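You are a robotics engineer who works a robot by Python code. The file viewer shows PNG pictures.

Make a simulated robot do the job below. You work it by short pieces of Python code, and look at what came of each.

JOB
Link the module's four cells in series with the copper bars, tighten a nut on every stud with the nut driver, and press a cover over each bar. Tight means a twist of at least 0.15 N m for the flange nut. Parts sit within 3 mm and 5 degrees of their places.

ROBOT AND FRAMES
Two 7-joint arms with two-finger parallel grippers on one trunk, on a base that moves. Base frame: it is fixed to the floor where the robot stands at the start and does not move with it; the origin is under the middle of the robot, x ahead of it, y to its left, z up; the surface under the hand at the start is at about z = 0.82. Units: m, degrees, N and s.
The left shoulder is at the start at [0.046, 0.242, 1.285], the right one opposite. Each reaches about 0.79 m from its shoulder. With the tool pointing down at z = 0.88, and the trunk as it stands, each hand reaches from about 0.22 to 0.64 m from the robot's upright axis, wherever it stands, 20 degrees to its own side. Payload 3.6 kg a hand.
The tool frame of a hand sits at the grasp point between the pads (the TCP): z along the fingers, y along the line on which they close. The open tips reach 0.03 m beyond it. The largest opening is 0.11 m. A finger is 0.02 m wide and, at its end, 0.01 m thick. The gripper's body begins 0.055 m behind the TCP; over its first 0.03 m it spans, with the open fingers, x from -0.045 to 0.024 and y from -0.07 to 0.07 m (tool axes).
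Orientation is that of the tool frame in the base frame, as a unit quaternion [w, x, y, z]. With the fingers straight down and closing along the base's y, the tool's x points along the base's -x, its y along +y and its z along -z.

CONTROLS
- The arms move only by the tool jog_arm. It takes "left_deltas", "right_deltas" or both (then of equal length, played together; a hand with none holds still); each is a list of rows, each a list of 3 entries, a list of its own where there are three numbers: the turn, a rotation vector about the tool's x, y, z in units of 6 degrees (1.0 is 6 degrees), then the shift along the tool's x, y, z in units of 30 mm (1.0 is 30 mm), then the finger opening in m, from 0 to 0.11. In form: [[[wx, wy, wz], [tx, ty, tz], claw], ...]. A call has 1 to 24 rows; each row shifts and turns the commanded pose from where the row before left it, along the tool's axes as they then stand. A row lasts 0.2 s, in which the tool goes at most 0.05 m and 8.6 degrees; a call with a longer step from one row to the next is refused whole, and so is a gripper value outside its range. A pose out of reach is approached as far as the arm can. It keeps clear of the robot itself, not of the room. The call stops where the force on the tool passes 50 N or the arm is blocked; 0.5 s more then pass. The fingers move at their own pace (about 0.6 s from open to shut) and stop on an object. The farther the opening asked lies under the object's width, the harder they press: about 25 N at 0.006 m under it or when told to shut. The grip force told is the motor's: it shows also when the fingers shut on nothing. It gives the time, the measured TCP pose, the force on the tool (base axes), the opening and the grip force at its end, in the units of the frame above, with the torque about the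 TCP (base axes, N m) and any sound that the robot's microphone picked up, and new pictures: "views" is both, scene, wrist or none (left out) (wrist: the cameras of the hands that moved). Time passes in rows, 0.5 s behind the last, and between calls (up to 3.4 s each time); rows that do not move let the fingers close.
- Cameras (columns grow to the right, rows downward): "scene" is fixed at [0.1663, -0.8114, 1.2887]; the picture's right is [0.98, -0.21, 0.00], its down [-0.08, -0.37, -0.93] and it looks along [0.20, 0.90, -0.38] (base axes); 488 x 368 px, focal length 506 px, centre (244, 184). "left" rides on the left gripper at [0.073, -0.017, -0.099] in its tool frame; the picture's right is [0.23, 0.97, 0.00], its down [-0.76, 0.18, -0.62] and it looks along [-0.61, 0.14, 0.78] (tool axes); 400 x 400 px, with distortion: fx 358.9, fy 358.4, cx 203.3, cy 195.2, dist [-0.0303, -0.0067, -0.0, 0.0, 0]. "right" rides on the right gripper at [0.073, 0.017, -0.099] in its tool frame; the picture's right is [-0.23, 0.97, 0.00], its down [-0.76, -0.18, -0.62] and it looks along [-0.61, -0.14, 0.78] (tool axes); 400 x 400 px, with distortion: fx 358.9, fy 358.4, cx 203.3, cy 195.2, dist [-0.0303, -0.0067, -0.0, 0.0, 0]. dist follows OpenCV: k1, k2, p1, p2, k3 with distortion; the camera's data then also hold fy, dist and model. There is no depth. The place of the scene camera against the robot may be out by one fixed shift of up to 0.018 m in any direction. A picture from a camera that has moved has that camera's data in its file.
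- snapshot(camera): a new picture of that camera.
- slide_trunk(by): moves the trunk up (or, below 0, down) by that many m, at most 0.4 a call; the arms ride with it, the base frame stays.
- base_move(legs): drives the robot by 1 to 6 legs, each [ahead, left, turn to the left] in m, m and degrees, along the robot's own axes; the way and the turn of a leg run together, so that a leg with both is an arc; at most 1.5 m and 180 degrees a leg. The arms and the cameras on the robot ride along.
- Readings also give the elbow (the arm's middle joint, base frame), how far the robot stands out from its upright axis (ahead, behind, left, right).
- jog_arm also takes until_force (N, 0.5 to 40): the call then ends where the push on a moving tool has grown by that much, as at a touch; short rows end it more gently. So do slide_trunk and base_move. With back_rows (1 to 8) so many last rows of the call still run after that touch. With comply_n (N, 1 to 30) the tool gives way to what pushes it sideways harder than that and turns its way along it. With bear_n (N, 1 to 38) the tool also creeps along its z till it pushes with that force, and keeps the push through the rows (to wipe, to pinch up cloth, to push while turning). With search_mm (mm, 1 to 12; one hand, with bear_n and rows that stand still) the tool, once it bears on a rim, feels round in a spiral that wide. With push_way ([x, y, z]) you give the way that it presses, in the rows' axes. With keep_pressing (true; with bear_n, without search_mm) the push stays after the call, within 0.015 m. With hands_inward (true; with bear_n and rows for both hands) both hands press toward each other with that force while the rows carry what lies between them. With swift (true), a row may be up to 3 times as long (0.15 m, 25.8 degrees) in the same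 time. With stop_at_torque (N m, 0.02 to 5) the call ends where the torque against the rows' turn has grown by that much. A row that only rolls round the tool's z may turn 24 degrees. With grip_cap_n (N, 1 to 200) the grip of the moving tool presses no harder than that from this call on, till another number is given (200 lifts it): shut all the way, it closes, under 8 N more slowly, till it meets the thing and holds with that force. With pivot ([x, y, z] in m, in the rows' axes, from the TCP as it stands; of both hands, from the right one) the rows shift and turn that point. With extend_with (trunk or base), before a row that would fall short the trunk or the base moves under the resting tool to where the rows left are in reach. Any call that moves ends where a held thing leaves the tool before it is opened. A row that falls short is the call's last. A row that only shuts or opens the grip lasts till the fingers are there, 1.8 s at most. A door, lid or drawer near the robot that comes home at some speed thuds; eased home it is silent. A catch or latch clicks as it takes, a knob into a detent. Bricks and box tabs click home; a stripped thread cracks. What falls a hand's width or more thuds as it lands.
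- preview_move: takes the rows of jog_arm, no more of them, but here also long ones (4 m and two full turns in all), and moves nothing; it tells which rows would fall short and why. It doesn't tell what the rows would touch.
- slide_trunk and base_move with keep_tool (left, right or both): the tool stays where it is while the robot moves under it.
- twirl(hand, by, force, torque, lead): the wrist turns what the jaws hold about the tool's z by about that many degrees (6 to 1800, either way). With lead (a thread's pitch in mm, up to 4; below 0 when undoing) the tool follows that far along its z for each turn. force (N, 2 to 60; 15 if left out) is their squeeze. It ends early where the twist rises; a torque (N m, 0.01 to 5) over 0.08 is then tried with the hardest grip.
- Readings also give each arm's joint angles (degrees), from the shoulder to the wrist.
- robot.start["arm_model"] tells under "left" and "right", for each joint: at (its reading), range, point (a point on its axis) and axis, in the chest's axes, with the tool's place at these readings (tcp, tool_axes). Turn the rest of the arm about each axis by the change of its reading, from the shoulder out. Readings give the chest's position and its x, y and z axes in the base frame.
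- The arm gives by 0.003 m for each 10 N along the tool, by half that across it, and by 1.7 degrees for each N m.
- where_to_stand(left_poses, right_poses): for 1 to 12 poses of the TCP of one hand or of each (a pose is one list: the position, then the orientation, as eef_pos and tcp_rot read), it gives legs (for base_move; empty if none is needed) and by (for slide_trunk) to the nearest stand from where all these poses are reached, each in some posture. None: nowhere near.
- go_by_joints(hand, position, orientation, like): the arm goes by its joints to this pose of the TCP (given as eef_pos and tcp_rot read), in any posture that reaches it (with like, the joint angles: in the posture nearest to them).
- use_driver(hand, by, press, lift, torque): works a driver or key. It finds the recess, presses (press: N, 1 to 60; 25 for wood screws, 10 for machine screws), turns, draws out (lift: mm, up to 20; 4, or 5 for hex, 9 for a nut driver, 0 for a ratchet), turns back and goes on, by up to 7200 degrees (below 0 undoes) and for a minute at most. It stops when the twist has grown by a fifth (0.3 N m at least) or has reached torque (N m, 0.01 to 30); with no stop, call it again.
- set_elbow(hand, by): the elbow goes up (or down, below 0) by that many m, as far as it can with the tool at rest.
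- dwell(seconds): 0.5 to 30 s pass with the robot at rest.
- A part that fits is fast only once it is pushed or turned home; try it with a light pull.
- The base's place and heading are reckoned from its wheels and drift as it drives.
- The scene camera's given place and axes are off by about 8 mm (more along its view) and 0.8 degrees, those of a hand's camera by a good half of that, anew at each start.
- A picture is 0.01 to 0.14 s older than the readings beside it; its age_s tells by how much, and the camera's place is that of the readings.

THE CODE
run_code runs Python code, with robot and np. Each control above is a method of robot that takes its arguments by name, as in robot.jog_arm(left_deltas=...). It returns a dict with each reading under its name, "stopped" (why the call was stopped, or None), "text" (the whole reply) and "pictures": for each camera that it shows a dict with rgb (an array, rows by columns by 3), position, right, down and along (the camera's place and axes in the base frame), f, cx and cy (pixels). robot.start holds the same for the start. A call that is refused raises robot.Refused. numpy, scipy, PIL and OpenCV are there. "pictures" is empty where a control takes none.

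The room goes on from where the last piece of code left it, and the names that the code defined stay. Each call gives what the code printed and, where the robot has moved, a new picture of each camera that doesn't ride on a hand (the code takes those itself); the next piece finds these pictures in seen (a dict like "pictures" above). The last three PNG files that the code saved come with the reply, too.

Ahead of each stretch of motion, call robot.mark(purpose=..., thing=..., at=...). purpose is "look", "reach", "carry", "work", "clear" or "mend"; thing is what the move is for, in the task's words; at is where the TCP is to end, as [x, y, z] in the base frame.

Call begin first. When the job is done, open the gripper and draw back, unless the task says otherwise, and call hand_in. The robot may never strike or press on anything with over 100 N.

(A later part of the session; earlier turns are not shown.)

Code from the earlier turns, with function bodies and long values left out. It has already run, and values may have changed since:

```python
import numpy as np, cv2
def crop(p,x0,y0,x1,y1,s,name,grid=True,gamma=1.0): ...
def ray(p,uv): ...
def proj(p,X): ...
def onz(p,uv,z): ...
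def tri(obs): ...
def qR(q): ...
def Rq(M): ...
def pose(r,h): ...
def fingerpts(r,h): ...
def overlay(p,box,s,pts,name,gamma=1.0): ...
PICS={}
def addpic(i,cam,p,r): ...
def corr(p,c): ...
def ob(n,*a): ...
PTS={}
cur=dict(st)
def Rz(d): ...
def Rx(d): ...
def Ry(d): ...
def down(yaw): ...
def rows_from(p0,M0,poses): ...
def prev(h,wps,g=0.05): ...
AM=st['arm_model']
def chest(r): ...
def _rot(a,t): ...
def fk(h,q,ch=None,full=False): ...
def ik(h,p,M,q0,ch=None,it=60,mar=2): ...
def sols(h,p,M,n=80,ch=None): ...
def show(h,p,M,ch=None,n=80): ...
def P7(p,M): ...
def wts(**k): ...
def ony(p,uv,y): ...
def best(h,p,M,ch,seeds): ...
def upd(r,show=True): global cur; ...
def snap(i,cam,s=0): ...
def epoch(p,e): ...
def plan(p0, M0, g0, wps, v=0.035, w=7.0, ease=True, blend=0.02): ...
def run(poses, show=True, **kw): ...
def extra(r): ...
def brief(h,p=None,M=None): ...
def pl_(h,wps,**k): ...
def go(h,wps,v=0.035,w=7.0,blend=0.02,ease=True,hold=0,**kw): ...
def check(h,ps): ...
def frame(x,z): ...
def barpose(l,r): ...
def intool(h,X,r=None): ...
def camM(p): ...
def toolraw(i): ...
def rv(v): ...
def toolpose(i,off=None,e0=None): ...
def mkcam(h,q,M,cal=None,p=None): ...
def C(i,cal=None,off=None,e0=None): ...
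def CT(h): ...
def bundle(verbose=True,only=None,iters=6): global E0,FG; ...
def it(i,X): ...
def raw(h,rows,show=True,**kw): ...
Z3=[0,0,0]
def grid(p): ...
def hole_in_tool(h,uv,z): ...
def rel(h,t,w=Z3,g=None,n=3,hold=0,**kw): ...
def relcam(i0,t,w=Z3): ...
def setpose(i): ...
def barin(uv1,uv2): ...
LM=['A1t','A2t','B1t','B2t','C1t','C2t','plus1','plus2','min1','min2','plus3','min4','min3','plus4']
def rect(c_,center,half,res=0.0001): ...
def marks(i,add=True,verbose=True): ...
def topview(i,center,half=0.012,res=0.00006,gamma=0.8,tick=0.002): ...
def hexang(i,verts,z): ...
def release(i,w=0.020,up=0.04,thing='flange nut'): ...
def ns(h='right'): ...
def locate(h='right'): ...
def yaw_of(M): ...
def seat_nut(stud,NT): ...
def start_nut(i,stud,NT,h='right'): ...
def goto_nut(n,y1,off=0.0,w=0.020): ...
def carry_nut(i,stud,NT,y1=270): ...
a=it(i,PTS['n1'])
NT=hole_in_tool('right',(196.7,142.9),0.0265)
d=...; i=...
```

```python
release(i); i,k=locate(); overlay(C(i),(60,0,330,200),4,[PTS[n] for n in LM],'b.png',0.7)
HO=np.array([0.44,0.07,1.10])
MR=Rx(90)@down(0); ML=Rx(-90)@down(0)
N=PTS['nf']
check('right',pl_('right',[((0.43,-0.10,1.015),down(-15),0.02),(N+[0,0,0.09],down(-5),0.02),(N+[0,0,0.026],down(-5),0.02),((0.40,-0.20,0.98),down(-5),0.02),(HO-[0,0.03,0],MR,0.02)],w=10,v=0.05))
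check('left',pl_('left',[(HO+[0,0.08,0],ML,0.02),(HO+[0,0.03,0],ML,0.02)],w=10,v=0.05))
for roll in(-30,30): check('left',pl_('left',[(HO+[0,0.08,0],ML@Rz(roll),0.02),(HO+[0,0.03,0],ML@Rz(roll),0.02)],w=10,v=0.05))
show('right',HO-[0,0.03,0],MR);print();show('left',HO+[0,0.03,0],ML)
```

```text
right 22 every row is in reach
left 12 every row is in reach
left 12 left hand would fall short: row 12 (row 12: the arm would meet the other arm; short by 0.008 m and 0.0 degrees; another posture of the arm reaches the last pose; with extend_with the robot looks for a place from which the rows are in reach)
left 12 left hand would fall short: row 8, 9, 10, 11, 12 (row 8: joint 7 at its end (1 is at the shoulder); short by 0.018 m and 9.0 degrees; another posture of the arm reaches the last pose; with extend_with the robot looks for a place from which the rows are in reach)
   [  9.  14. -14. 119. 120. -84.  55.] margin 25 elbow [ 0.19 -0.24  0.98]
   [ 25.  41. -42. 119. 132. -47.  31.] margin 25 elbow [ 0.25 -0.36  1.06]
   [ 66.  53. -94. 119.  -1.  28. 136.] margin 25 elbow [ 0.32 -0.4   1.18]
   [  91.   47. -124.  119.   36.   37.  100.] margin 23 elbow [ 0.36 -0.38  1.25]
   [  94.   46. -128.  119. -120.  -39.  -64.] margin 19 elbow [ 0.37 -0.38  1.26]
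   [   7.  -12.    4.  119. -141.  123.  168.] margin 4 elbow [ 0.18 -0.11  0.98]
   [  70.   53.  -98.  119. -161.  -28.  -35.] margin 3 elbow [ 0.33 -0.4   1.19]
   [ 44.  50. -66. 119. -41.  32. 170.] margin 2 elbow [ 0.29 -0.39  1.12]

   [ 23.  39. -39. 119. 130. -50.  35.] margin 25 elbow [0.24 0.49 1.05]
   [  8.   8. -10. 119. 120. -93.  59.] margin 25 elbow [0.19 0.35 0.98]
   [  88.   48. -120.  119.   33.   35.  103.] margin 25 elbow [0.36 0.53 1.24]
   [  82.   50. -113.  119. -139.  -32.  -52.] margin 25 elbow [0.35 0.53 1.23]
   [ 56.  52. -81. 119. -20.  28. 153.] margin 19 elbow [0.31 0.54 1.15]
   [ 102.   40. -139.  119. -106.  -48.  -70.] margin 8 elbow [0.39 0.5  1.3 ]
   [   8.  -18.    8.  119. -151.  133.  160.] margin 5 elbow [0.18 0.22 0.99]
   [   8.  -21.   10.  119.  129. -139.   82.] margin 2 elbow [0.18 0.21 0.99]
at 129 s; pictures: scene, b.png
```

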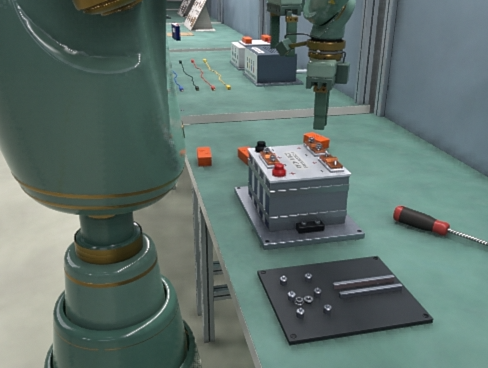

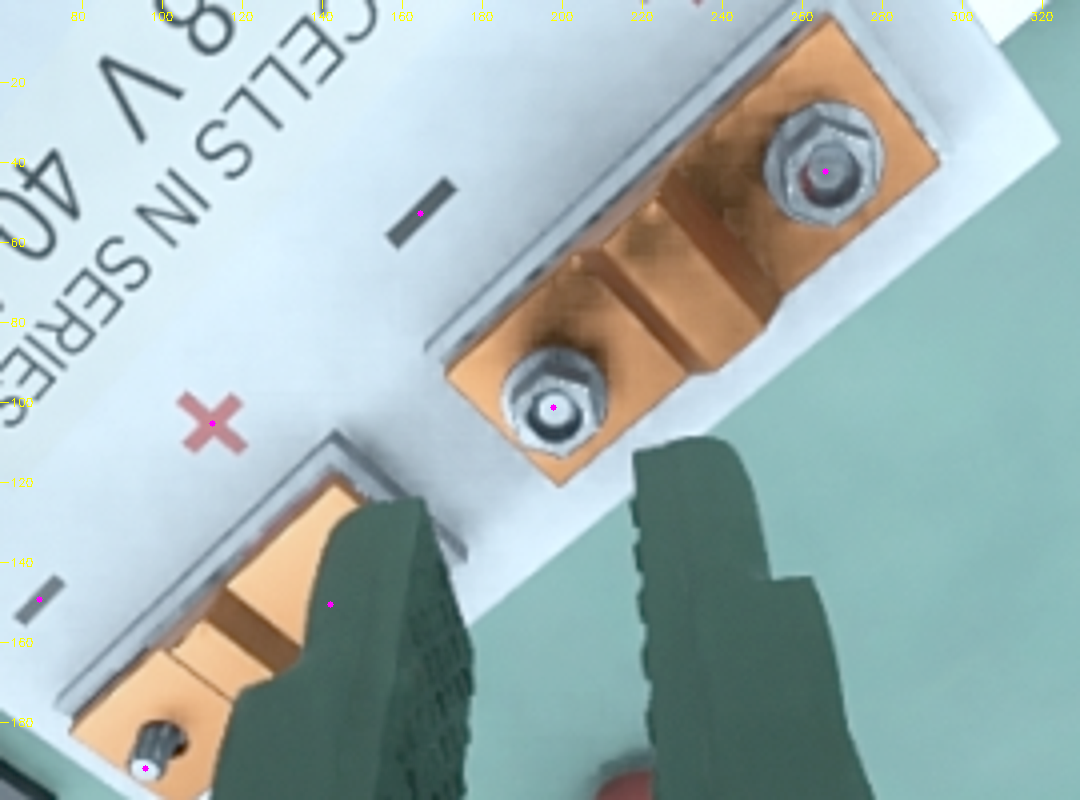

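```python
def track(h,ps,q0=None):
    q=np.array(cur[h+'_joint angles'] if q0 is None else q0,float);Q=[q];em=0
    for p,M,_ in ps:
        q,e=ik(h,p,M,q);Q.append(q);em=max(em,e)
    Q=np.array(Q);rg=np.array(AM[h]['range'])
    return np.round(Q[-1]),'maxstep',round(np.abs(np.diff(Q,axis=0)).max()),'margin',round(np.minimum(Q-rg[:,0],rg[:,1]-Q).min()),'err',round(em,4)
def check2(pr,pl):
    n=max(len(pr),len(pl));pr=pr+[pr[-1]]*(n-len(pr));pl=pl+[pl[-1]]*(n-len(pl))
    k=int(np.ceil(n/24));pr=pr[::-1][::k][::-1];pl=pl[::-1][::k][::-1]
    print(robot.preview_move(right_deltas=rows_from(*pose(cur,'right'),pr),left_deltas=rows_from(*pose(cur,'left'),pl))['text'])
for HO in([0.44,0.07,1.10],[0.52,0.07,1.10],[0.56,0.07,1.12]):
  HO=np.array(HO)
  for yr in(0,45,90):
    MR=Rx(90)@down(yr); ML=Rx(-90)@down(-yr*0)
    pr=pl_('right',[((0.43,-0.10,1.015),down(-15),0.02),(N+[0,0,0.026],down(-5),0.02),((0.40,-0.20,0.98),down(-5),0.02),(HO-[0,0.03,0],MR,0.02)],w=10,v=0.05)
    print(HO,yr,'R',track('right',pr))
  for yl in(0,30,60,90,180):
    pl=pl_('left',[(HO+[0,0.08,0],Rx(-90)@down(yl),0.02),(HO+[0,0.03,0],Rx(-90)@down(yl),0.02)],w=10,v=0.05)
    print(HO,yl,'L',track('left',pl))
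HO=np.array([0.52,0.07,1.10]);MR=Rx(90)@down(0); ML=Rx(-90)@down(0)
pr=pl_('right',[((0.40,-0.20,1.0),down(-5),0.012),(HO-[0,0.0307,0],MR,0.012)],w=10,v=0.05)
for gap in(0.02,0.005,0.0):
    pl=[(*pose(cur,'left'),0.02)]*8+pl_('left',[(HO+[0,0.08,0],ML,0.02),(HO+[0,0.0307+gap,0],ML,0.02)],w=10,v=0.05)
    check2(pr,pl)
```

```text
[0.44 0.07 1.1 ] 0 R (array([ 48.,  51., -72., 119., 162., -30.,  -1.]), 'maxstep', 16, 'margin', 2, 'err', 0)
[0.44 0.07 1.1 ] 45 R (array([ 44.,  51., -67., 119., 156., -32., -40.]), 'maxstep', 30, 'margin', 2, 'err', 0)
[0.44 0.07 1.1 ] 90 R (array([ 65.,  53., -92., 119.,  -3.,  27.,  48.]), 'maxstep', 11, 'margin', 2, 'err', np.float64(0.0069))
[0.44 0.07 1.1 ] 0 L (array([  15.,   28.,  -27.,  119.,  -92.,   64., -170.]), 'maxstep', 31, 'margin', 2, 'err', np.float64(0.0094))
[0.44 0.07 1.1 ] 30 L (array([  49.,   51.,  -73.,  119.,  -33.,   30., -166.]), 'maxstep', 15, 'margin', 2, 'err', 0)
[0.44 0.07 1.1 ] 60 L (array([  54.,   52.,  -79.,  119.,  -24.,   28., -143.]), 'maxstep', 10, 'margin', 19, 'err', 0)
[0.44 0.07 1.1 ] 90 L (array([  56.,   52.,  -81.,  119.,  -21.,   28., -116.]), 'maxstep', 9, 'margin', 19, 'err', 0)
[0.44 0.07 1.1 ] 180 L (array([ 65.,  52., -92., 119.,  -4.,  27., -41.]), 'maxstep', 11, 'margin', 19, 'err', 0)
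[0.52 0.07 1.1 ] 0 R (array([ 51.,  43., -66., 102., 162., -43.,   9.]), 'maxstep', 16, 'margin', 2, 'err', 0)
[0.52 0.07 1.1 ] 45 R (array([ 51.,  43., -66., 102., 162., -44., -36.]), 'maxstep', 23, 'margin', 2, 'err', 0)
[0.52 0.07 1.1 ] 90 R (array([  85.,   43., -113.,  102.,   17.,   43.,   31.]), 'maxstep', 11, 'margin', 2, 'err', 0)
[0.52 0.07 1.1 ] 0 L (array([  22.,   18.,  -19.,  103., -102.,   78., -170.]), 'maxstep', 34, 'margin', 2, 'err', np.float64(0.0393))
[0.52 0.07 1.1 ] 30 L (array([  54.,   43.,  -71.,  101.,  -35.,   42., -167.]), 'maxstep', 10, 'margin', 2, 'err', 0)
[0.52 0.07 1.1 ] 60 L (array([  58.,   44.,  -76.,  101.,  -29.,   41., -142.]), 'maxstep', 8, 'margin', 19, 'err', 0)
[0.52 0.07 1.1 ] 90 L (array([  60.,   44.,  -78.,  101.,  -25.,   40., -114.]), 'maxstep', 8, 'margin', 19, 'err', 0)
[0.52 0.07 1.1 ] 180 L (array([ 70.,  45., -92., 101.,  -8.,  39., -38.]), 'maxstep', 11, 'margin', 19, 'err', 0)
[0.56 0.07 1.12] 0 R (array([ 55.,  39., -63.,  94., 162., -50.,  15.]), 'maxstep', 15, 'margin', 2, 'err', 0)
[0.56 0.07 1.12] 45 R (array([ 55.,  39., -63.,  94., 162., -50., -30.]), 'maxstep', 21, 'margin', 2, 'err', 0)
[0.56 0.07 1.12] 90 R (array([  97.,   36., -126.,   94.,   27.,   54.,   25.]), 'maxstep', 13, 'margin', 2, 'err', 0)
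[0.56 0.07 1.12] 0 L (array([  36.,   29.,  -35.,   96.,  -81.,   63., -170.]), 'maxstep', 34, 'margin', 2, 'err', np.float64(0.0445))
[0.56 0.07 1.12] 30 L (array([  61.,   40.,  -72.,   93.,  -34.,   47., -167.]), 'maxstep', 8, 'margin', 2, 'err', 0)
[0.56 0.07 1.12] 60 L (array([  62.,   40.,  -74.,   93.,  -31.,   46., -139.]), 'maxstep', 8, 'margin', 19, 'err', 0)
[0.56 0.07 1.12] 90 L (array([  64.,   41.,  -77.,   93.,  -27.,   46., -111.]), 'maxstep', 8, 'margin', 19, 'err', 0)
[0.56 0.07 1.12] 180 L (array([ 75.,  42., -92.,  93.,  -9.,  45., -35.]), 'maxstep', 12, 'margin', 19, 'err', 0)
left hand would fall short: row 18, 19, 20 (row 18: joint 7 at its end (1 is at the shoulder); short by 0.011 m and 5.0 degrees; the last pose is in reach with the trunk moved by 0.05 m; with extend_with the robot looks for a place from which the rows are in reach)
left hand would fall short: row 18, 19, 20 (row 18: joint 7 at its end (1 is at the shoulder); short by 0.017 m and 8.0 degrees; the last pose is in reach with the trunk moved by 0.05 m; with extend_with the robot looks for a place from which the rows are in reach)
left hand would fall short: row 18, 19, 20 (row 18: joint 7 at its end (1 is at the shoulder); short by 0.014 m and 8.0 degrees; the last pose is in reach with the trunk moved by 0.05 m; with extend_with the robot looks for a place from which the rows are in reach)
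at 129 s; pictures: scene
```

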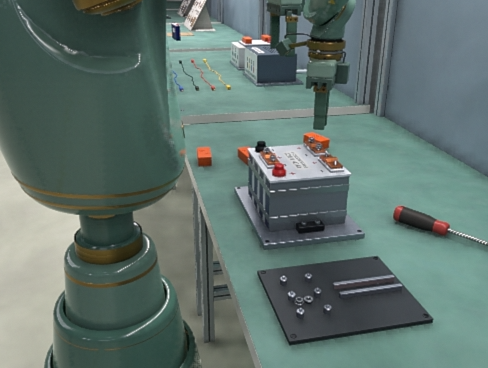

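```python
for HO in([0.50,0.07,1.10],[0.50,0.10,1.10]):
  HO=np.array(HO);MR=Rx(90)@down(0)
  pr=pl_('right',[((0.40,-0.20,1.0),down(-5),0.012),(HO-[0,0.0307,0],MR,0.012)],w=10,v=0.05)
  for yl in(70,90,120):
    ML=Rx(-90)@down(yl)
    for gap in(0.005,-0.001):
        pl=[(*pose(cur,'left'),0.02)]*6+pl_('left',[(HO+[0,0.08,0],ML,0.02),(HO+[0,0.0307+gap,0],ML,0.02)],w=10,v=0.05)
        print(HO,yl,gap,end=' ');check2(pr,pl)
```

```text
[0.5  0.07 1.1 ] 70 0.005 every row is in reach
[0.5  0.07 1.1 ] 70 -0.001 every row is in reach
[0.5  0.07 1.1 ] 90 0.005 every row is in reach
[0.5  0.07 1.1 ] 90 -0.001 every row is in reach
[0.5  0.07 1.1 ] 120 0.005 every row is in reach
[0.5  0.07 1.1 ] 120 -0.001 every row is in reach
[0.5 0.1 1.1] 70 0.005 every row is in reach
[0.5 0.1 1.1] 70 -0.001 every row is in reach
[0.5 0.1 1.1] 90 0.005 every row is in reach
[0.5 0.1 1.1] 90 -0.001 every row is in reach
[0.5 0.1 1.1] 120 0.005 every row is in reach
[0.5 0.1 1.1] 120 -0.001 every row is in reach
at 129 s; pictures: scene
```

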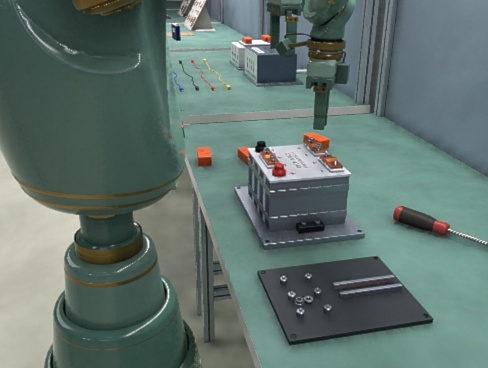

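```python
i=goto_nut('nf',-5)
```

```text
right t=132.5 pos [ 0.3776 -0.2407  0.871 ] F [-0.1, 0.5, 0.3] Mo [0.0, -0.04, 0.01] w 0.0195 gf 0.0 q [81.2, 67.3, -123.8, 124.6, 73.8, -67.2, 92.7] err mm [-1.8 -0.6 -2.4] deg [0.12 0.11 0.07]
stopped: None | ["right joints allow a turn about the tool's z of: [80.0, -270.0]", 'stops so far: 1, the hardest at 89 N']
R60
at 132 s; pictures: scene, a.png
```

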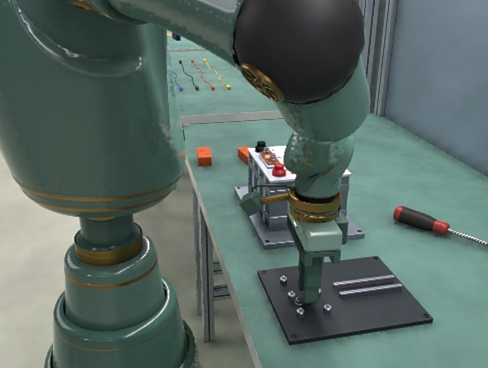

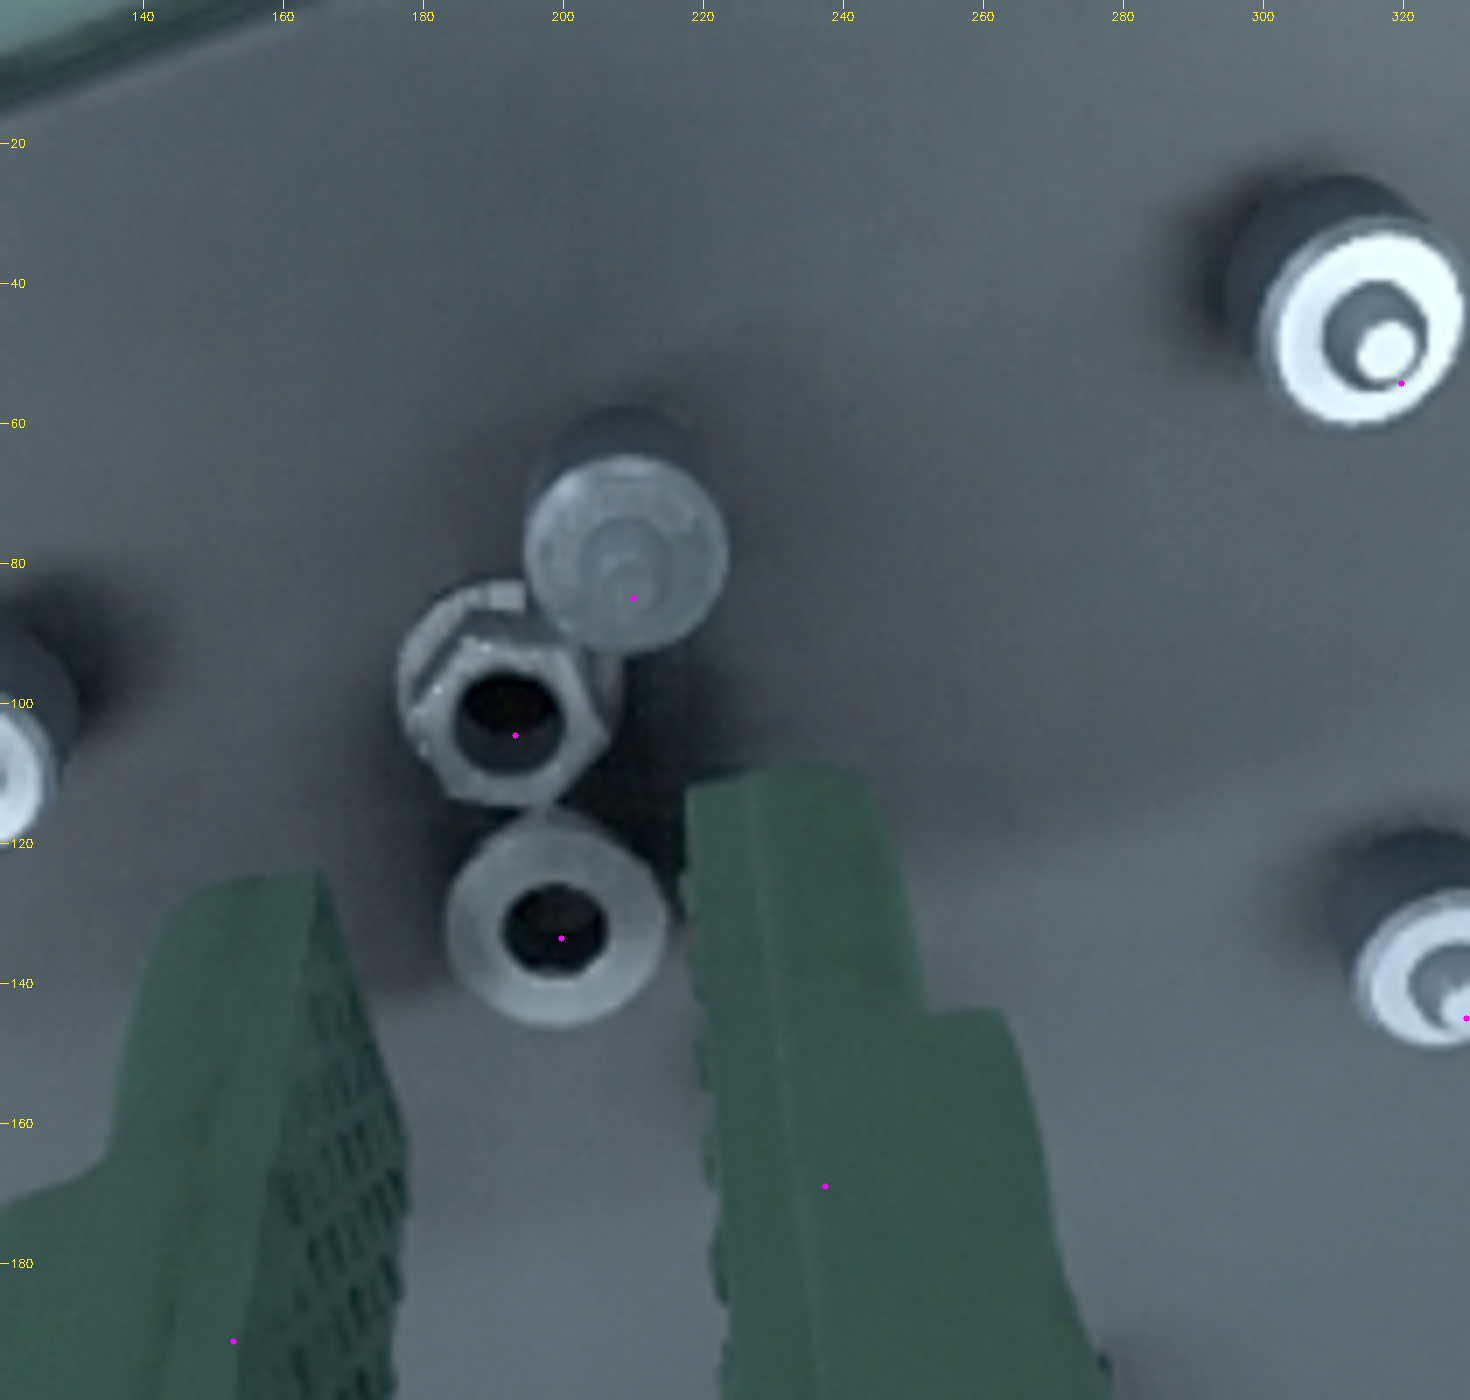

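```python
for n,uv in {'nf':(199,132.4),'n2':(192.5,103),'p2':(209,84),'p3':(317.7,49.5)}.items(): ob(n,i,uv)
bundle(False,iters=2); a=it(i,PTS['nf']); print(a,it(i,PTS['p5']),it(i,PTS['n2']))
rel('right',a-[-0.0003,0,0.0282],n=4,until_force=3)
i=ns(); overlay(C(i),(140,30,350,200),7,[PTS[k] for k in['n2','nf','p2','p4','p5','p6']],'a.png',0.7)
```

```text
[-0.0015  0.0005  0.0378] [-0.0183  0.0136  0.0304] [0.0122 0.001  0.0379]
right t=133.6 pos [ 0.3809 -0.2408  0.8627] F [-0.3, 0.8, 0.9] Mo [-0.02, -0.02, -0.03] w 0.0195 gf 0.1 q [79.9, 66.4, -123.7, 122.9, 72.8, -65.8, 92.3]
stopped: None | ["right joints allow a turn about the tool's z of: [80.0, -270.0]", 'stops so far: 1, the hardest at 89 N']
at 134 s; pictures: scene, a.png
```

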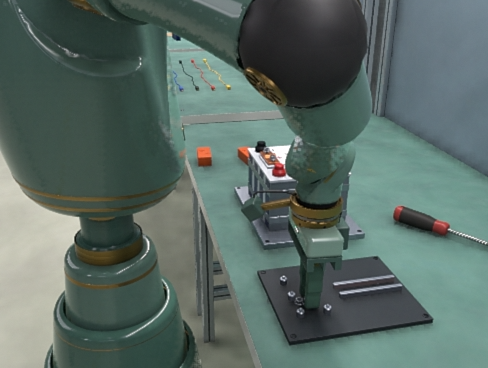

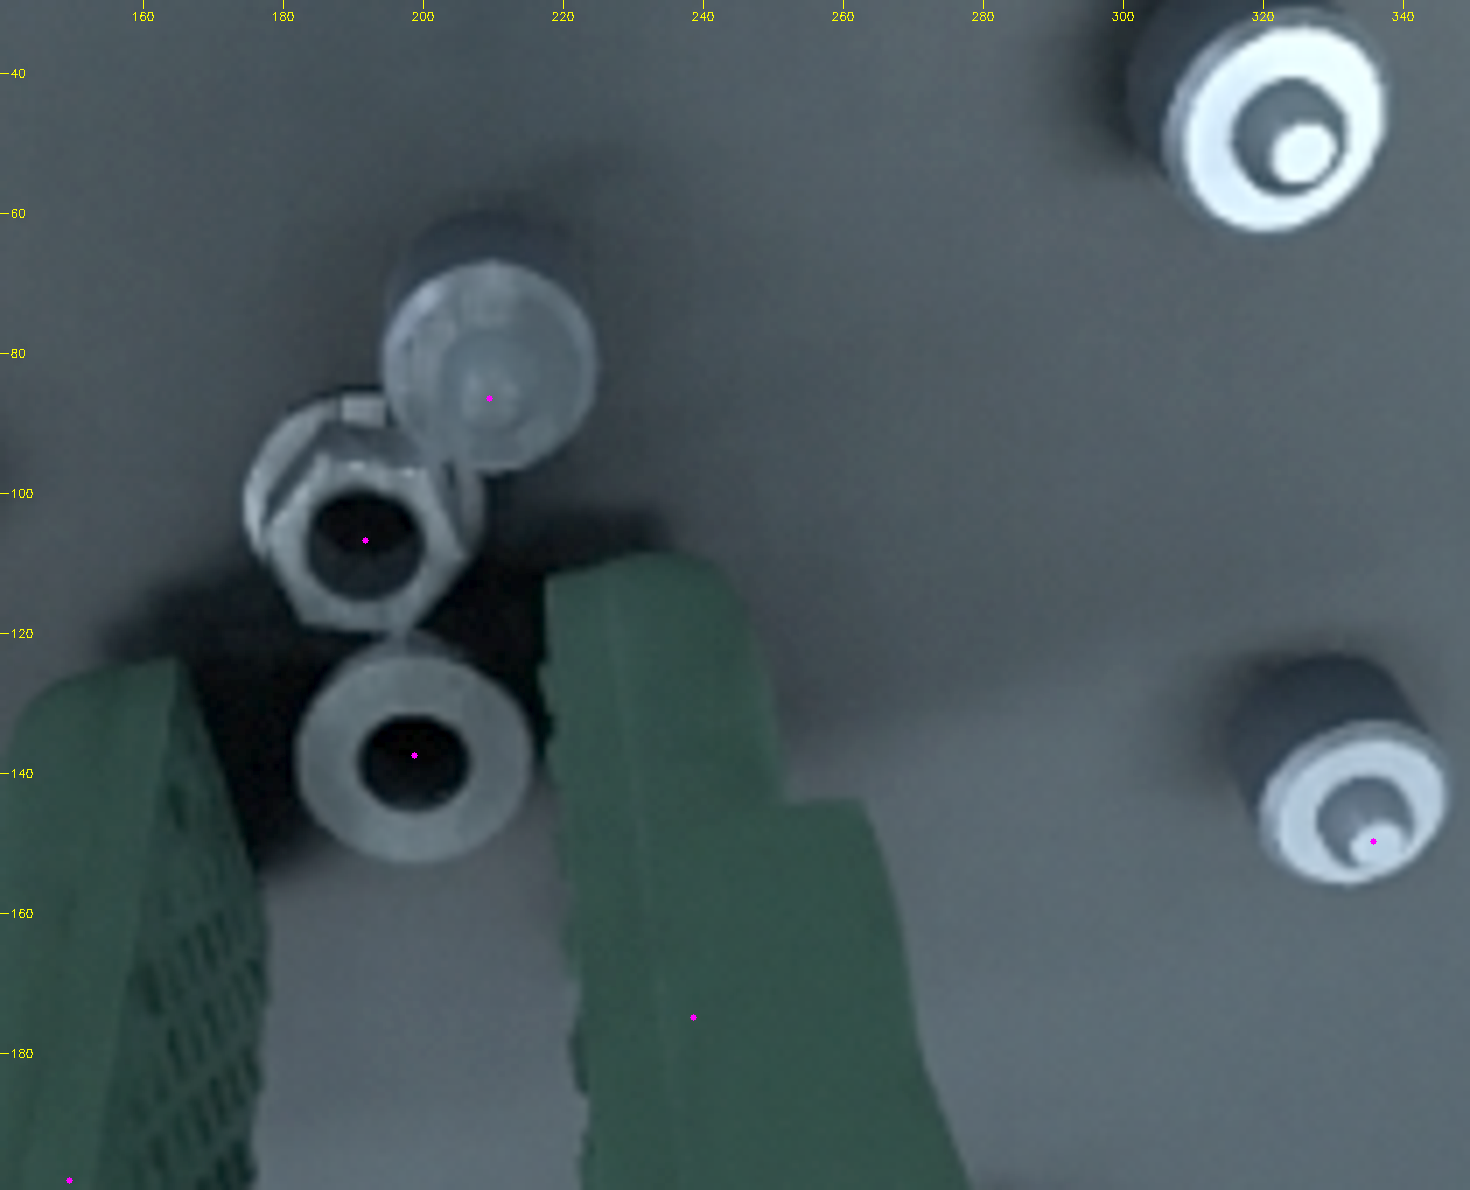

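```python
for n,uv in {'nf':(198.6,138.4),'n2':(191.7,107.5),'p2':(209.5,87),'p3':(325.8,51.4),'p6':(336,150.3)}.items(): ob(n,i,uv)
bundle(False,iters=2); a=it(i,PTS['nf']); print(a,it(i,PTS['p5']),it(i,PTS['n2']))
d=np.array([0,a[1]*0.8,a[2]-0.0282])
raw('right',[(Z3,d,0.016)])
i=ns(); overlay(C(i),(140,30,350,200),7,[PTS[k] for k in['n2','nf','p2','p4','p5','p6']],'a.png',0.7)
```

```text
[0.0008 0.001  0.0288] [-0.016   0.0141  0.0214] [0.0145 0.0014 0.0289]
right t=134.3 pos [ 0.3808 -0.239   0.8605] F [-0.7, 0.4, 0.4] Mo [-0.01, 0.01, -0.01] w 0.0167 gf 0.1 q [79.7, 66.0, -123.6, 122.7, 72.7, -65.7, 92.4]
stopped: None | ["right joints allow a turn about the tool's z of: [80.0, -270.0]", 'stops so far: 1, the hardest at 89 N']
at 134 s; pictures: scene, a.png
```

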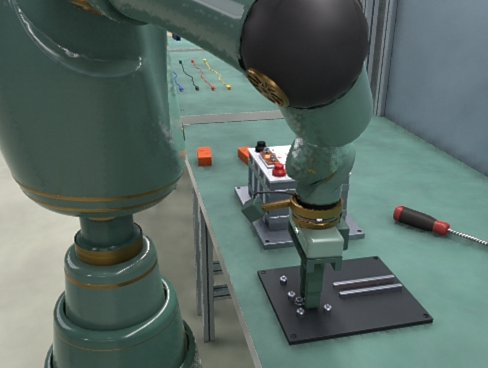

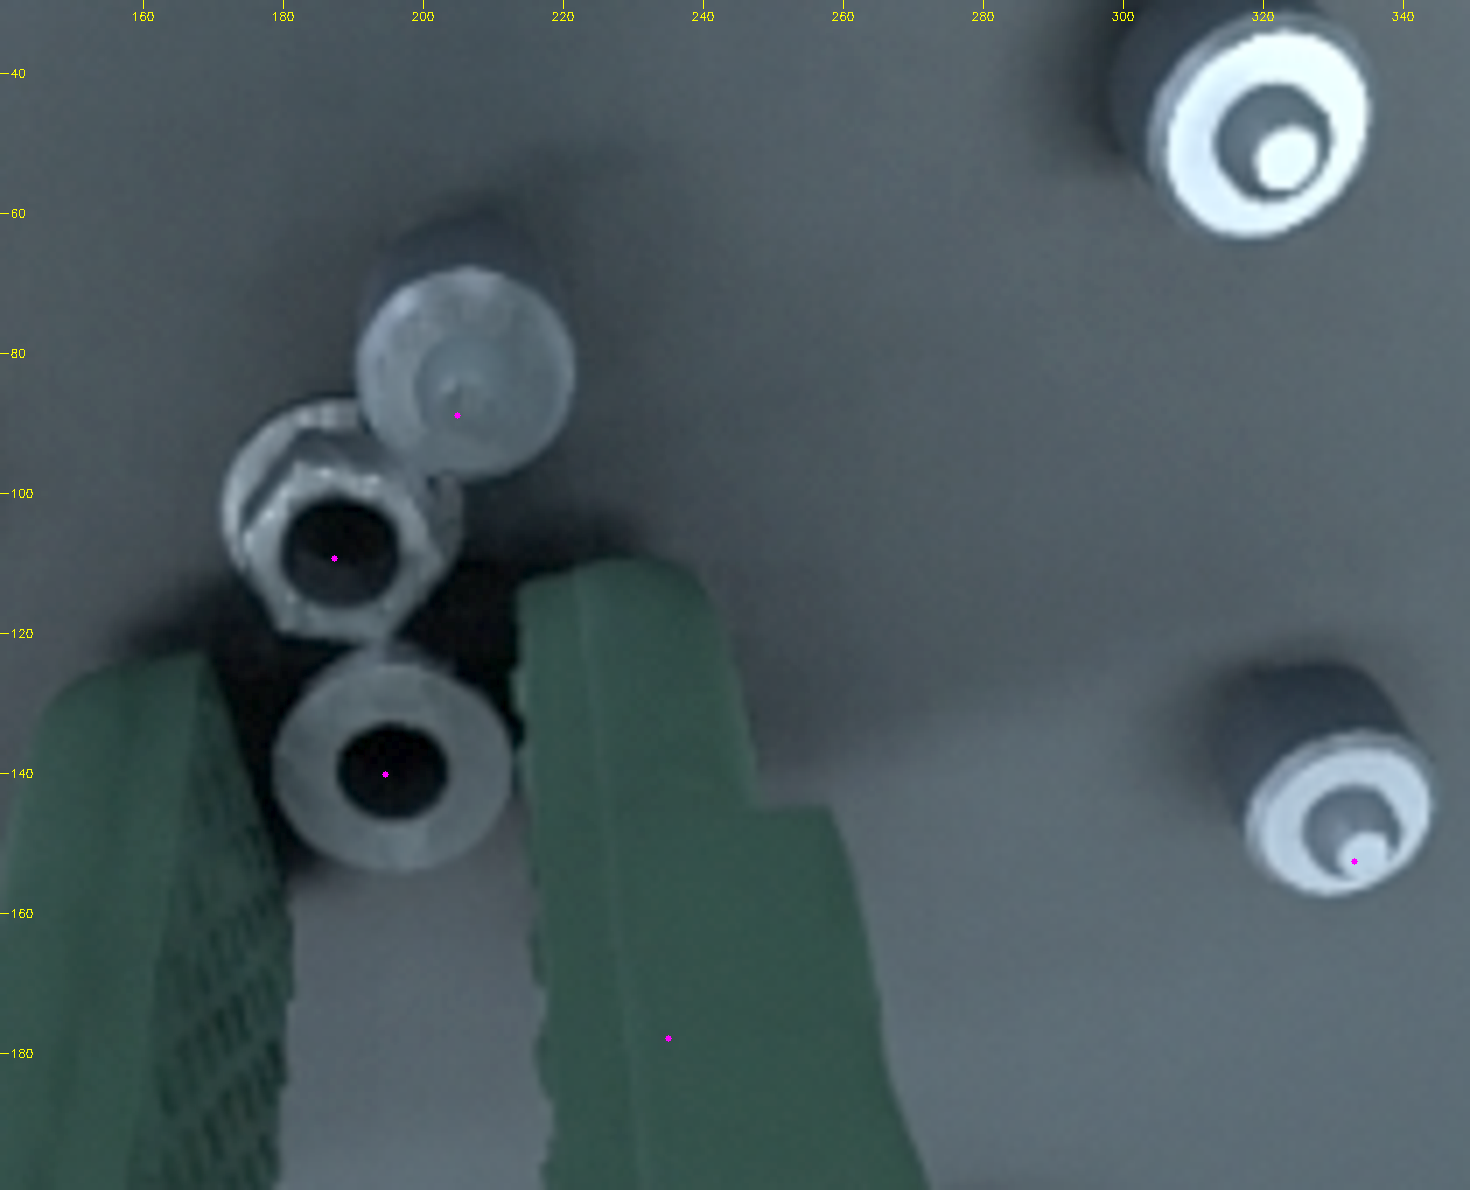

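```python
for n,uv in {'nf':(195.6,139.7),'n2':(188.2,108.5),'p2':(206.2,87.8),'p3':(323.3,52),'p6':(334.3,151.7)}.items(): ob(n,i,uv)
bundle(False,iters=2); a=it(i,PTS['nf']); print(a); AF=a
assert 0.0272<a[2]<0.0287
raw('right',[(Z3,Z3,0.0)]*2,grip_cap_n=6)
i=ns(); overlay(C(i),(150,80,250,170),11,[PTS[k] for k in['n2','nf','p2','p4','p5','p6']],'a.png',0.7)
```

```text
[ 0.0014 -0.0002  0.0272]
Traceback (most recent call last):
  File "code75", line 4, in <module>
    assert 0.0272<a[2]<0.0287
           ^^^^^^^^^^^^^^^^^^
AssertionError
at 134 s; pictures: none, as the robot has not moved
```

```python
raw('right',[(Z3,[0,0,-0.001],0.016)])
i=ns(); overlay(C(i),(140,30,350,200),7,[PTS[k] for k in['n2','nf','p2','p4','p5','p6','p3']],'a.png',0.7)
```

```text
right t=134.8 pos [ 0.379  -0.2398  0.8628] F [0.0, -0.8, 1.2] Mo [0.0, -0.04, 0.0] w 0.0167 gf 0.1 q [79.9, 66.2, -123.6, 123.0, 72.8, -65.9, 92.6]
stopped: None | ["right joints allow a turn about the tool's z of: [80.0, -270.0]", 'stops so far: 1, the hardest at 89 N']
at 135 s; pictures: scene, a.png
```

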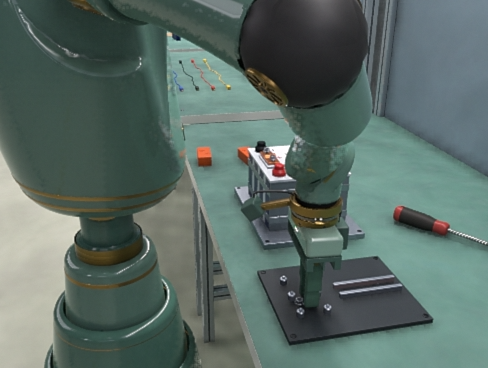

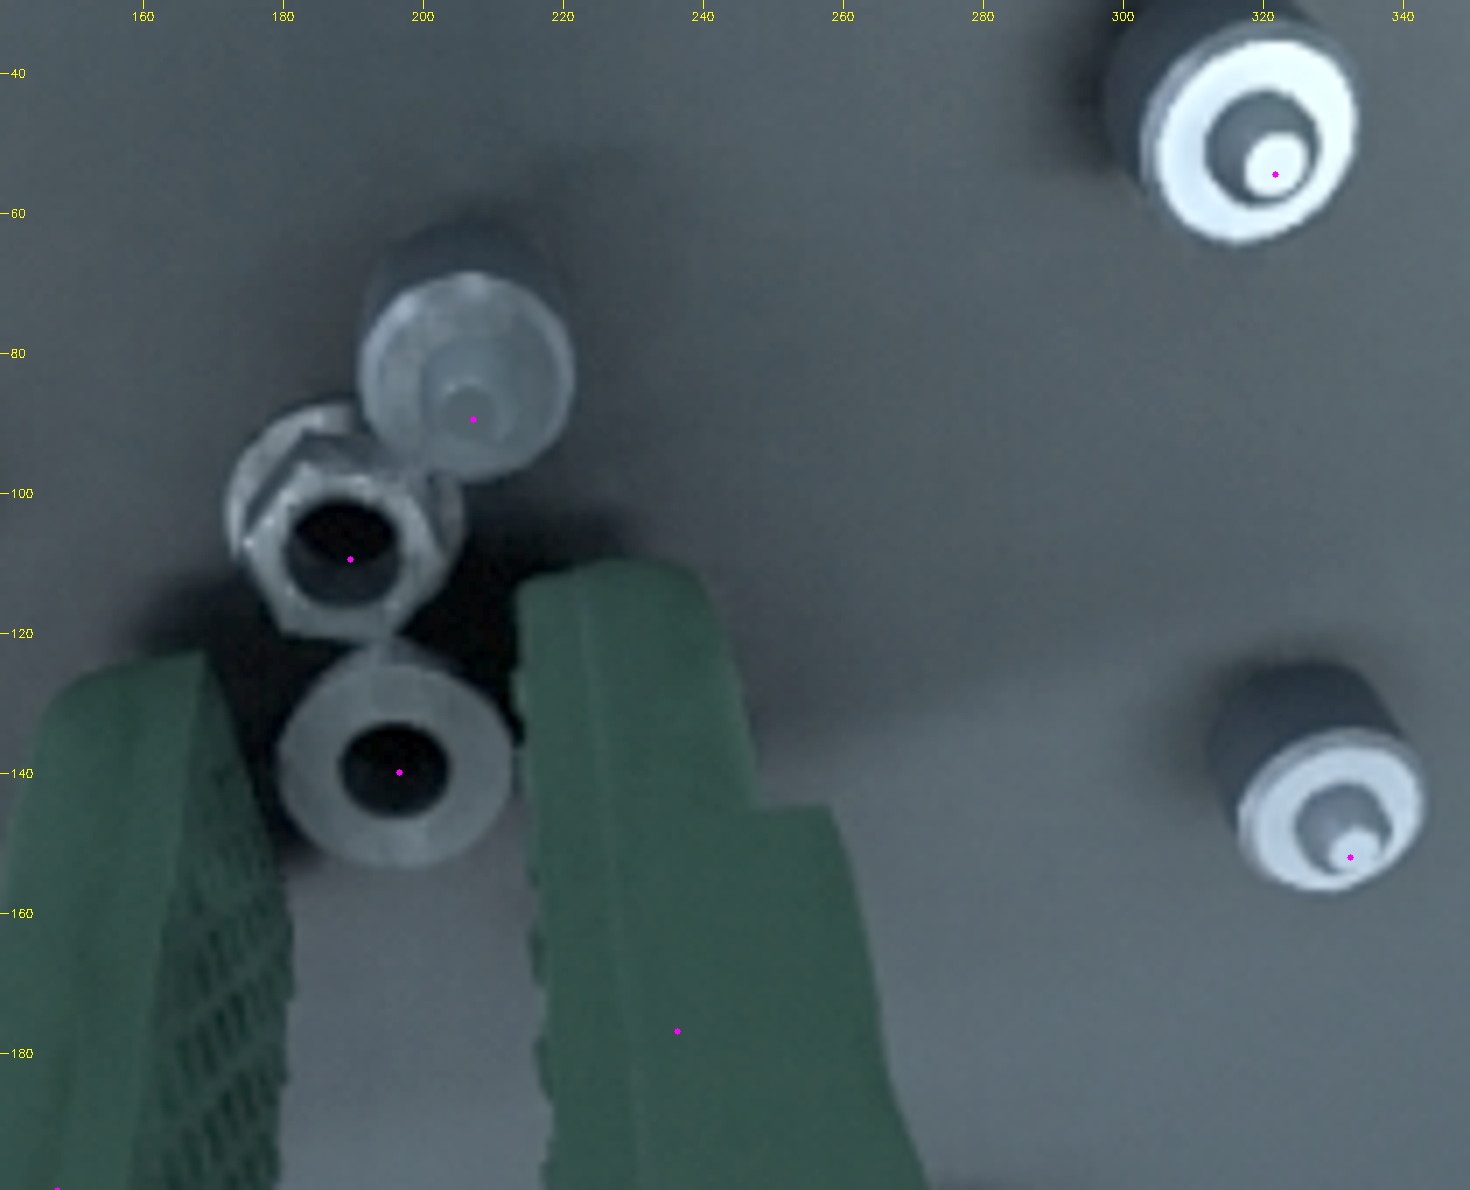

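```python
for n,uv in {'nf':(196,139.5),'n2':(188.6,108.5),'p2':(206.5,88.4),'p3':(321.8,53),'p6':(333,151)}.items(): ob(n,i,uv)
bundle(False,iters=2); a=it(i,PTS['nf']); print(a); AF=a
assert 0.0276<a[2]<0.0292
raw('right',[(Z3,Z3,0.0)]*2,grip_cap_n=6)
i=ns(); overlay(C(i),(150,80,250,170),11,[PTS[k] for k in['n2','nf','p2','p4','p5','p6']],'a.png',0.7)
```

```text
[ 0.0003 -0.0002  0.0293]
Traceback (most recent call last):
  File "code77", line 4, in <module>
    assert 0.0276<a[2]<0.0292
           ^^^^^^^^^^^^^^^^^^
AssertionError
at 135 s; pictures: none, as the robot has not moved
```

```python
raw('right',[(Z3,Z3,0.0)]*2,grip_cap_n=6)
i=ns(); overlay(C(i),(150,80,250,170),11,[PTS[k] for k in['n2','nf','p2','p4','p5','p6']],'a.png',0.7)
```

```text
right t=135.8 pos [ 0.3789 -0.2403  0.8625] F [-0.4, 0.3, -0.7] Mo [-0.01, 0.01, 0.0] w 0.0124 gf 8.3 q [79.7, 66.4, -123.6, 123.3, 72.0, -65.9, 93.1]
stopped: None | ["right joints allow a turn about the tool's z of: [80.0, -270.0]", 'stops so far: 1, the hardest at 89 N']
at 136 s; pictures: scene, a.png
```

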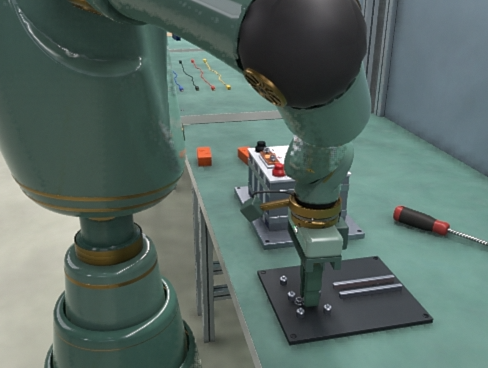

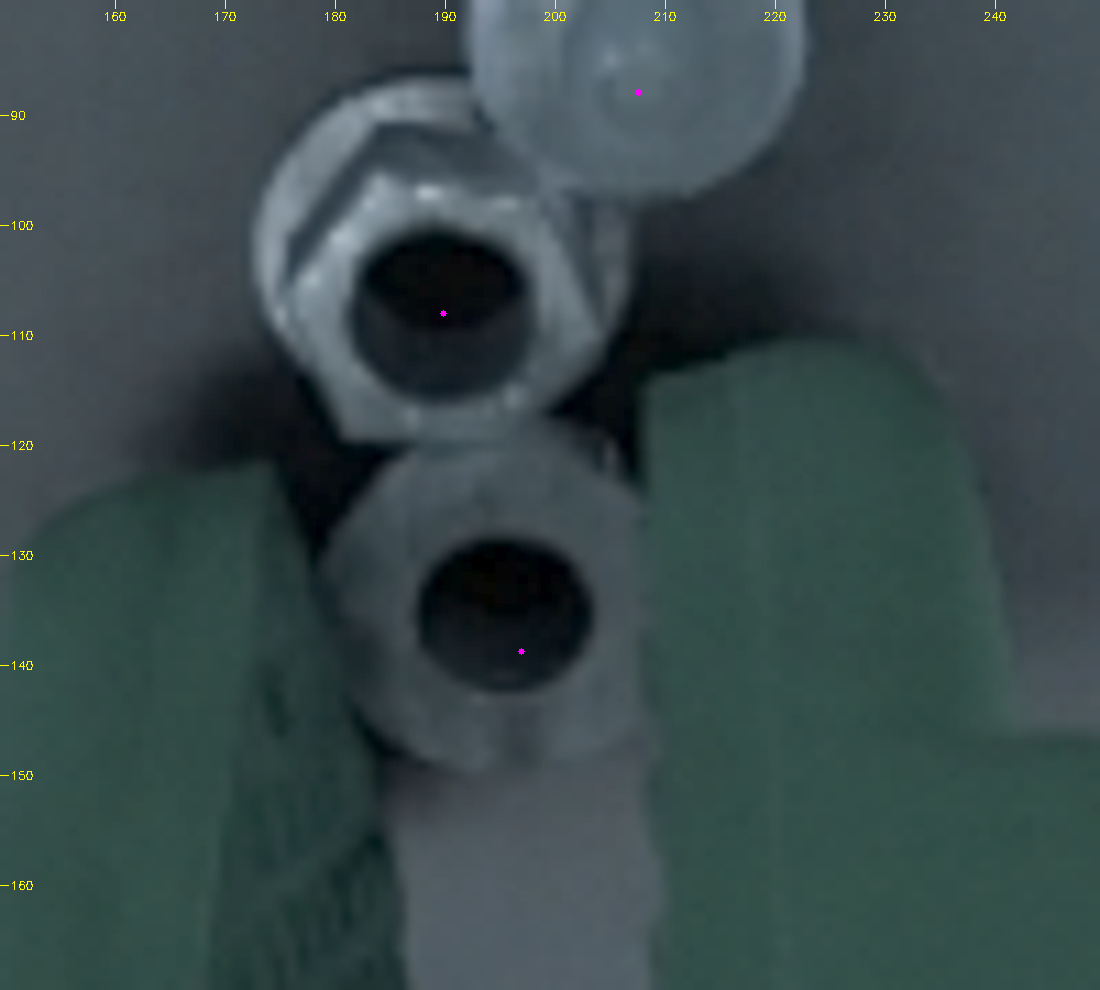

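```python
robot.mark(purpose='mend',thing='flange nut',at=[0.50,0.04,1.10])
raw('right',[(Z3,[-0.0004,0,-0.003],0),(Z3,[0,0,-0.007],0),(Z3,[0,0,-0.006],0)])
i=ns(); overlay(C(i),(150,60,250,170),10,[PTS[k] for k in['n2','nf','p2','p4','p5','p6']],'a.png',0.6)
```

```text
right t=136.9 pos [ 0.3804 -0.2388  0.8787] F [-0.6, -0.4, -0.1] Mo [0.0, -0.03, 0.02] w 0.0124 gf 8.4 q [81.6, 67.9, -123.0, 125.4, 74.4, -68.3, 92.9]
stopped: None | ["right joints allow a turn about the tool's z of: [80.0, -270.0]", 'stops so far: 1, the hardest at 89 N']
at 137 s; pictures: scene, a.png
```

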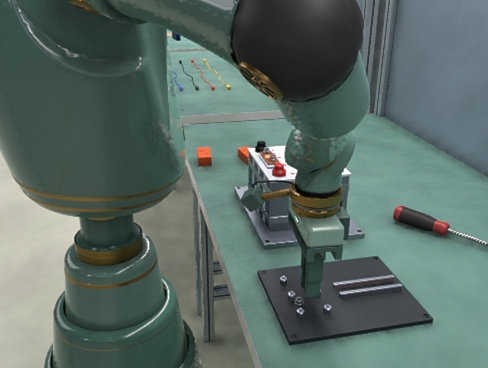

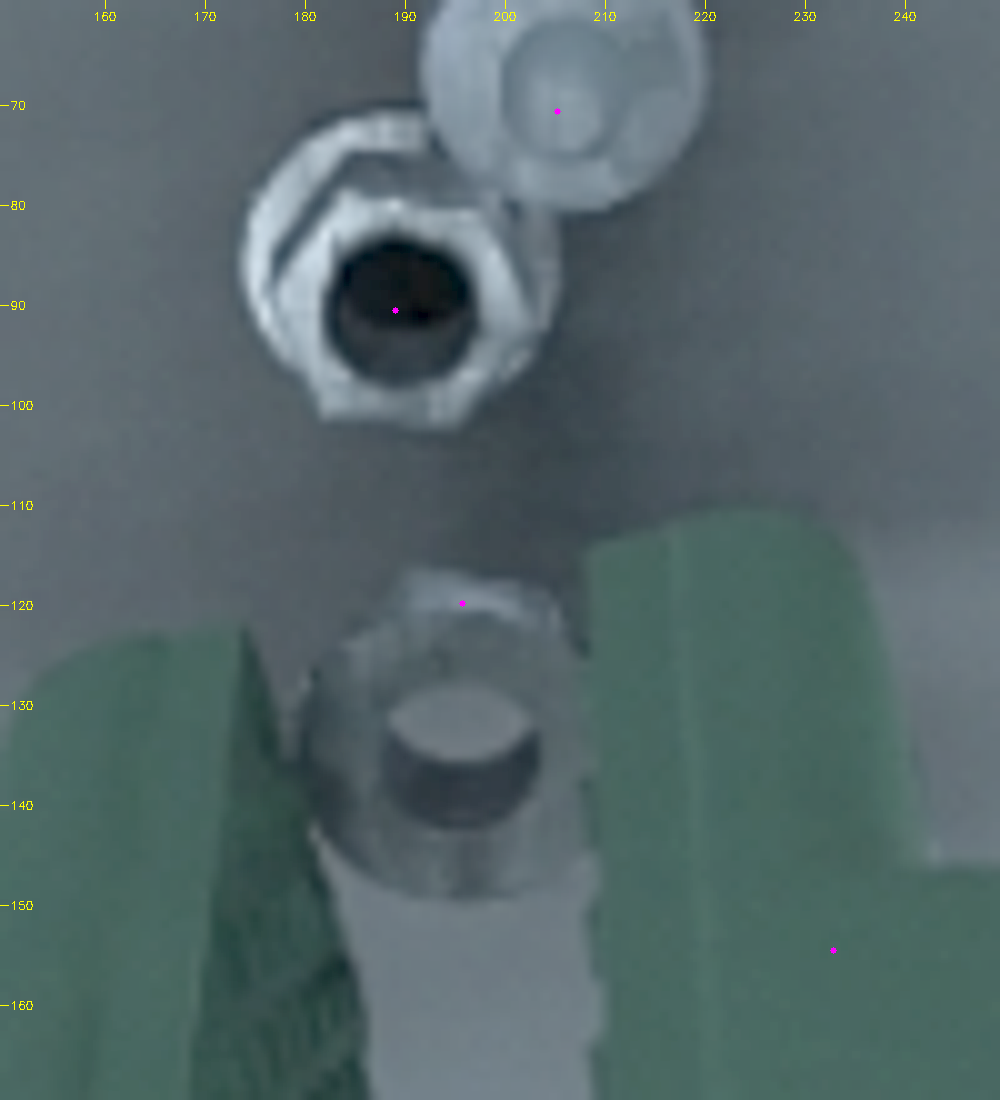

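```python
NF=hole_in_tool('right',(195.6,135.4),0.029); print(NF)
vs=[hole_in_tool('right',uv,0.035)-NF for uv in[(191,116.5),(204.5,119)]]
va=[np.degrees(np.arctan2(v[1],v[0])) for v in vs]; print(vs,va)
HO=np.array([0.50,0.07,1.10]);MR=Rx(90)@down(0)
vdir=MR@np.array([np.cos(np.radians((va[0]+va[1]-60)/2)),np.sin(np.radians((va[0]+va[1]-60)/2)),0])
best_=None
for yl in np.arange(62,125,1.0):
    ML=Rx(-90)@down(yl); v=ML.T@vdir; e=(np.degrees(np.arctan2(v[1],v[0]))+30)%60-30
    if best_ is None or abs(e)<best_[0]: best_=(abs(e),yl)
yl=best_[1]; print(best_); ML=Rx(-90)@down(yl)
pr_end=HO-MR@(NF+[0,0,0.002]); pl_end=HO+[0,0.0307+0.022,0]
pr=pl_('right',[((0.39,-0.22,0.99),down(-5),0),(pr_end,MR,0)],w=7,v=0.03,blend=0.04)
pl=pl_('left',[(pl_end+[0,0.02,0],ML,0.019),(pl_end,ML,0.019)],w=7,v=0.02)
print(len(pr),len(pl)); check2(pr,pl)
robot.mark(purpose='mend',thing='flange nut',at=pr_end.tolist())
run({'right':pr,'left':pl})
ir=ns('right');il=ns('left')
crop(PICS[ir][1],120,40,280,200,6,'a.png',gamma=0.7);crop(PICS[il][1],120,40,280,200,6,'b.png',gamma=0.7)
```

```text
[0.0023 0.     0.029 ]
[array([ 0.0057, -0.0006,  0.006 ]), array([0.0033, 0.0045, 0.006 ])] [np.float64(-6.3267944083139955), np.float64(53.351327069432344)]
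(np.float64(0.4877336694408143), np.float64(114.0))
19 22
every row is in reach
right t=142.5 pos [0.5051 0.0389 1.0988] F [-0.1, -0.6, -0.5] Mo [0.01, -0.01, 0.01] w 0.0124 gf 8.3 q [46.0, 43.0, -61.5, 104.8, 155.6, -42.9, 13.3] err mm [ 2.8 -0.1 -1.2] deg [-0.24  0.49 -0.32]
left t=142.5 pos [0.4995 0.1217 1.0999] F [0.1, 1.0, -0.5] Mo [-0.01, 0.01, 0.01] w 0.0189 gf 0.2 q [59.0, 49.6, -79.3, 105.8, -22.6, 40.7, -93.4] err mm [-0.5 -1.  -0.1] deg [-0.07  0.19 -0.04]
stopped: None | ["left joints allow a turn about the tool's z of: [100.0, -320.0]", "right joints allow a turn about the tool's z of: [160.0, -230.0]", 'stops so far: 1, the hardest at 89 N']
at 143 s; pictures: scene, a.png, b.png
```

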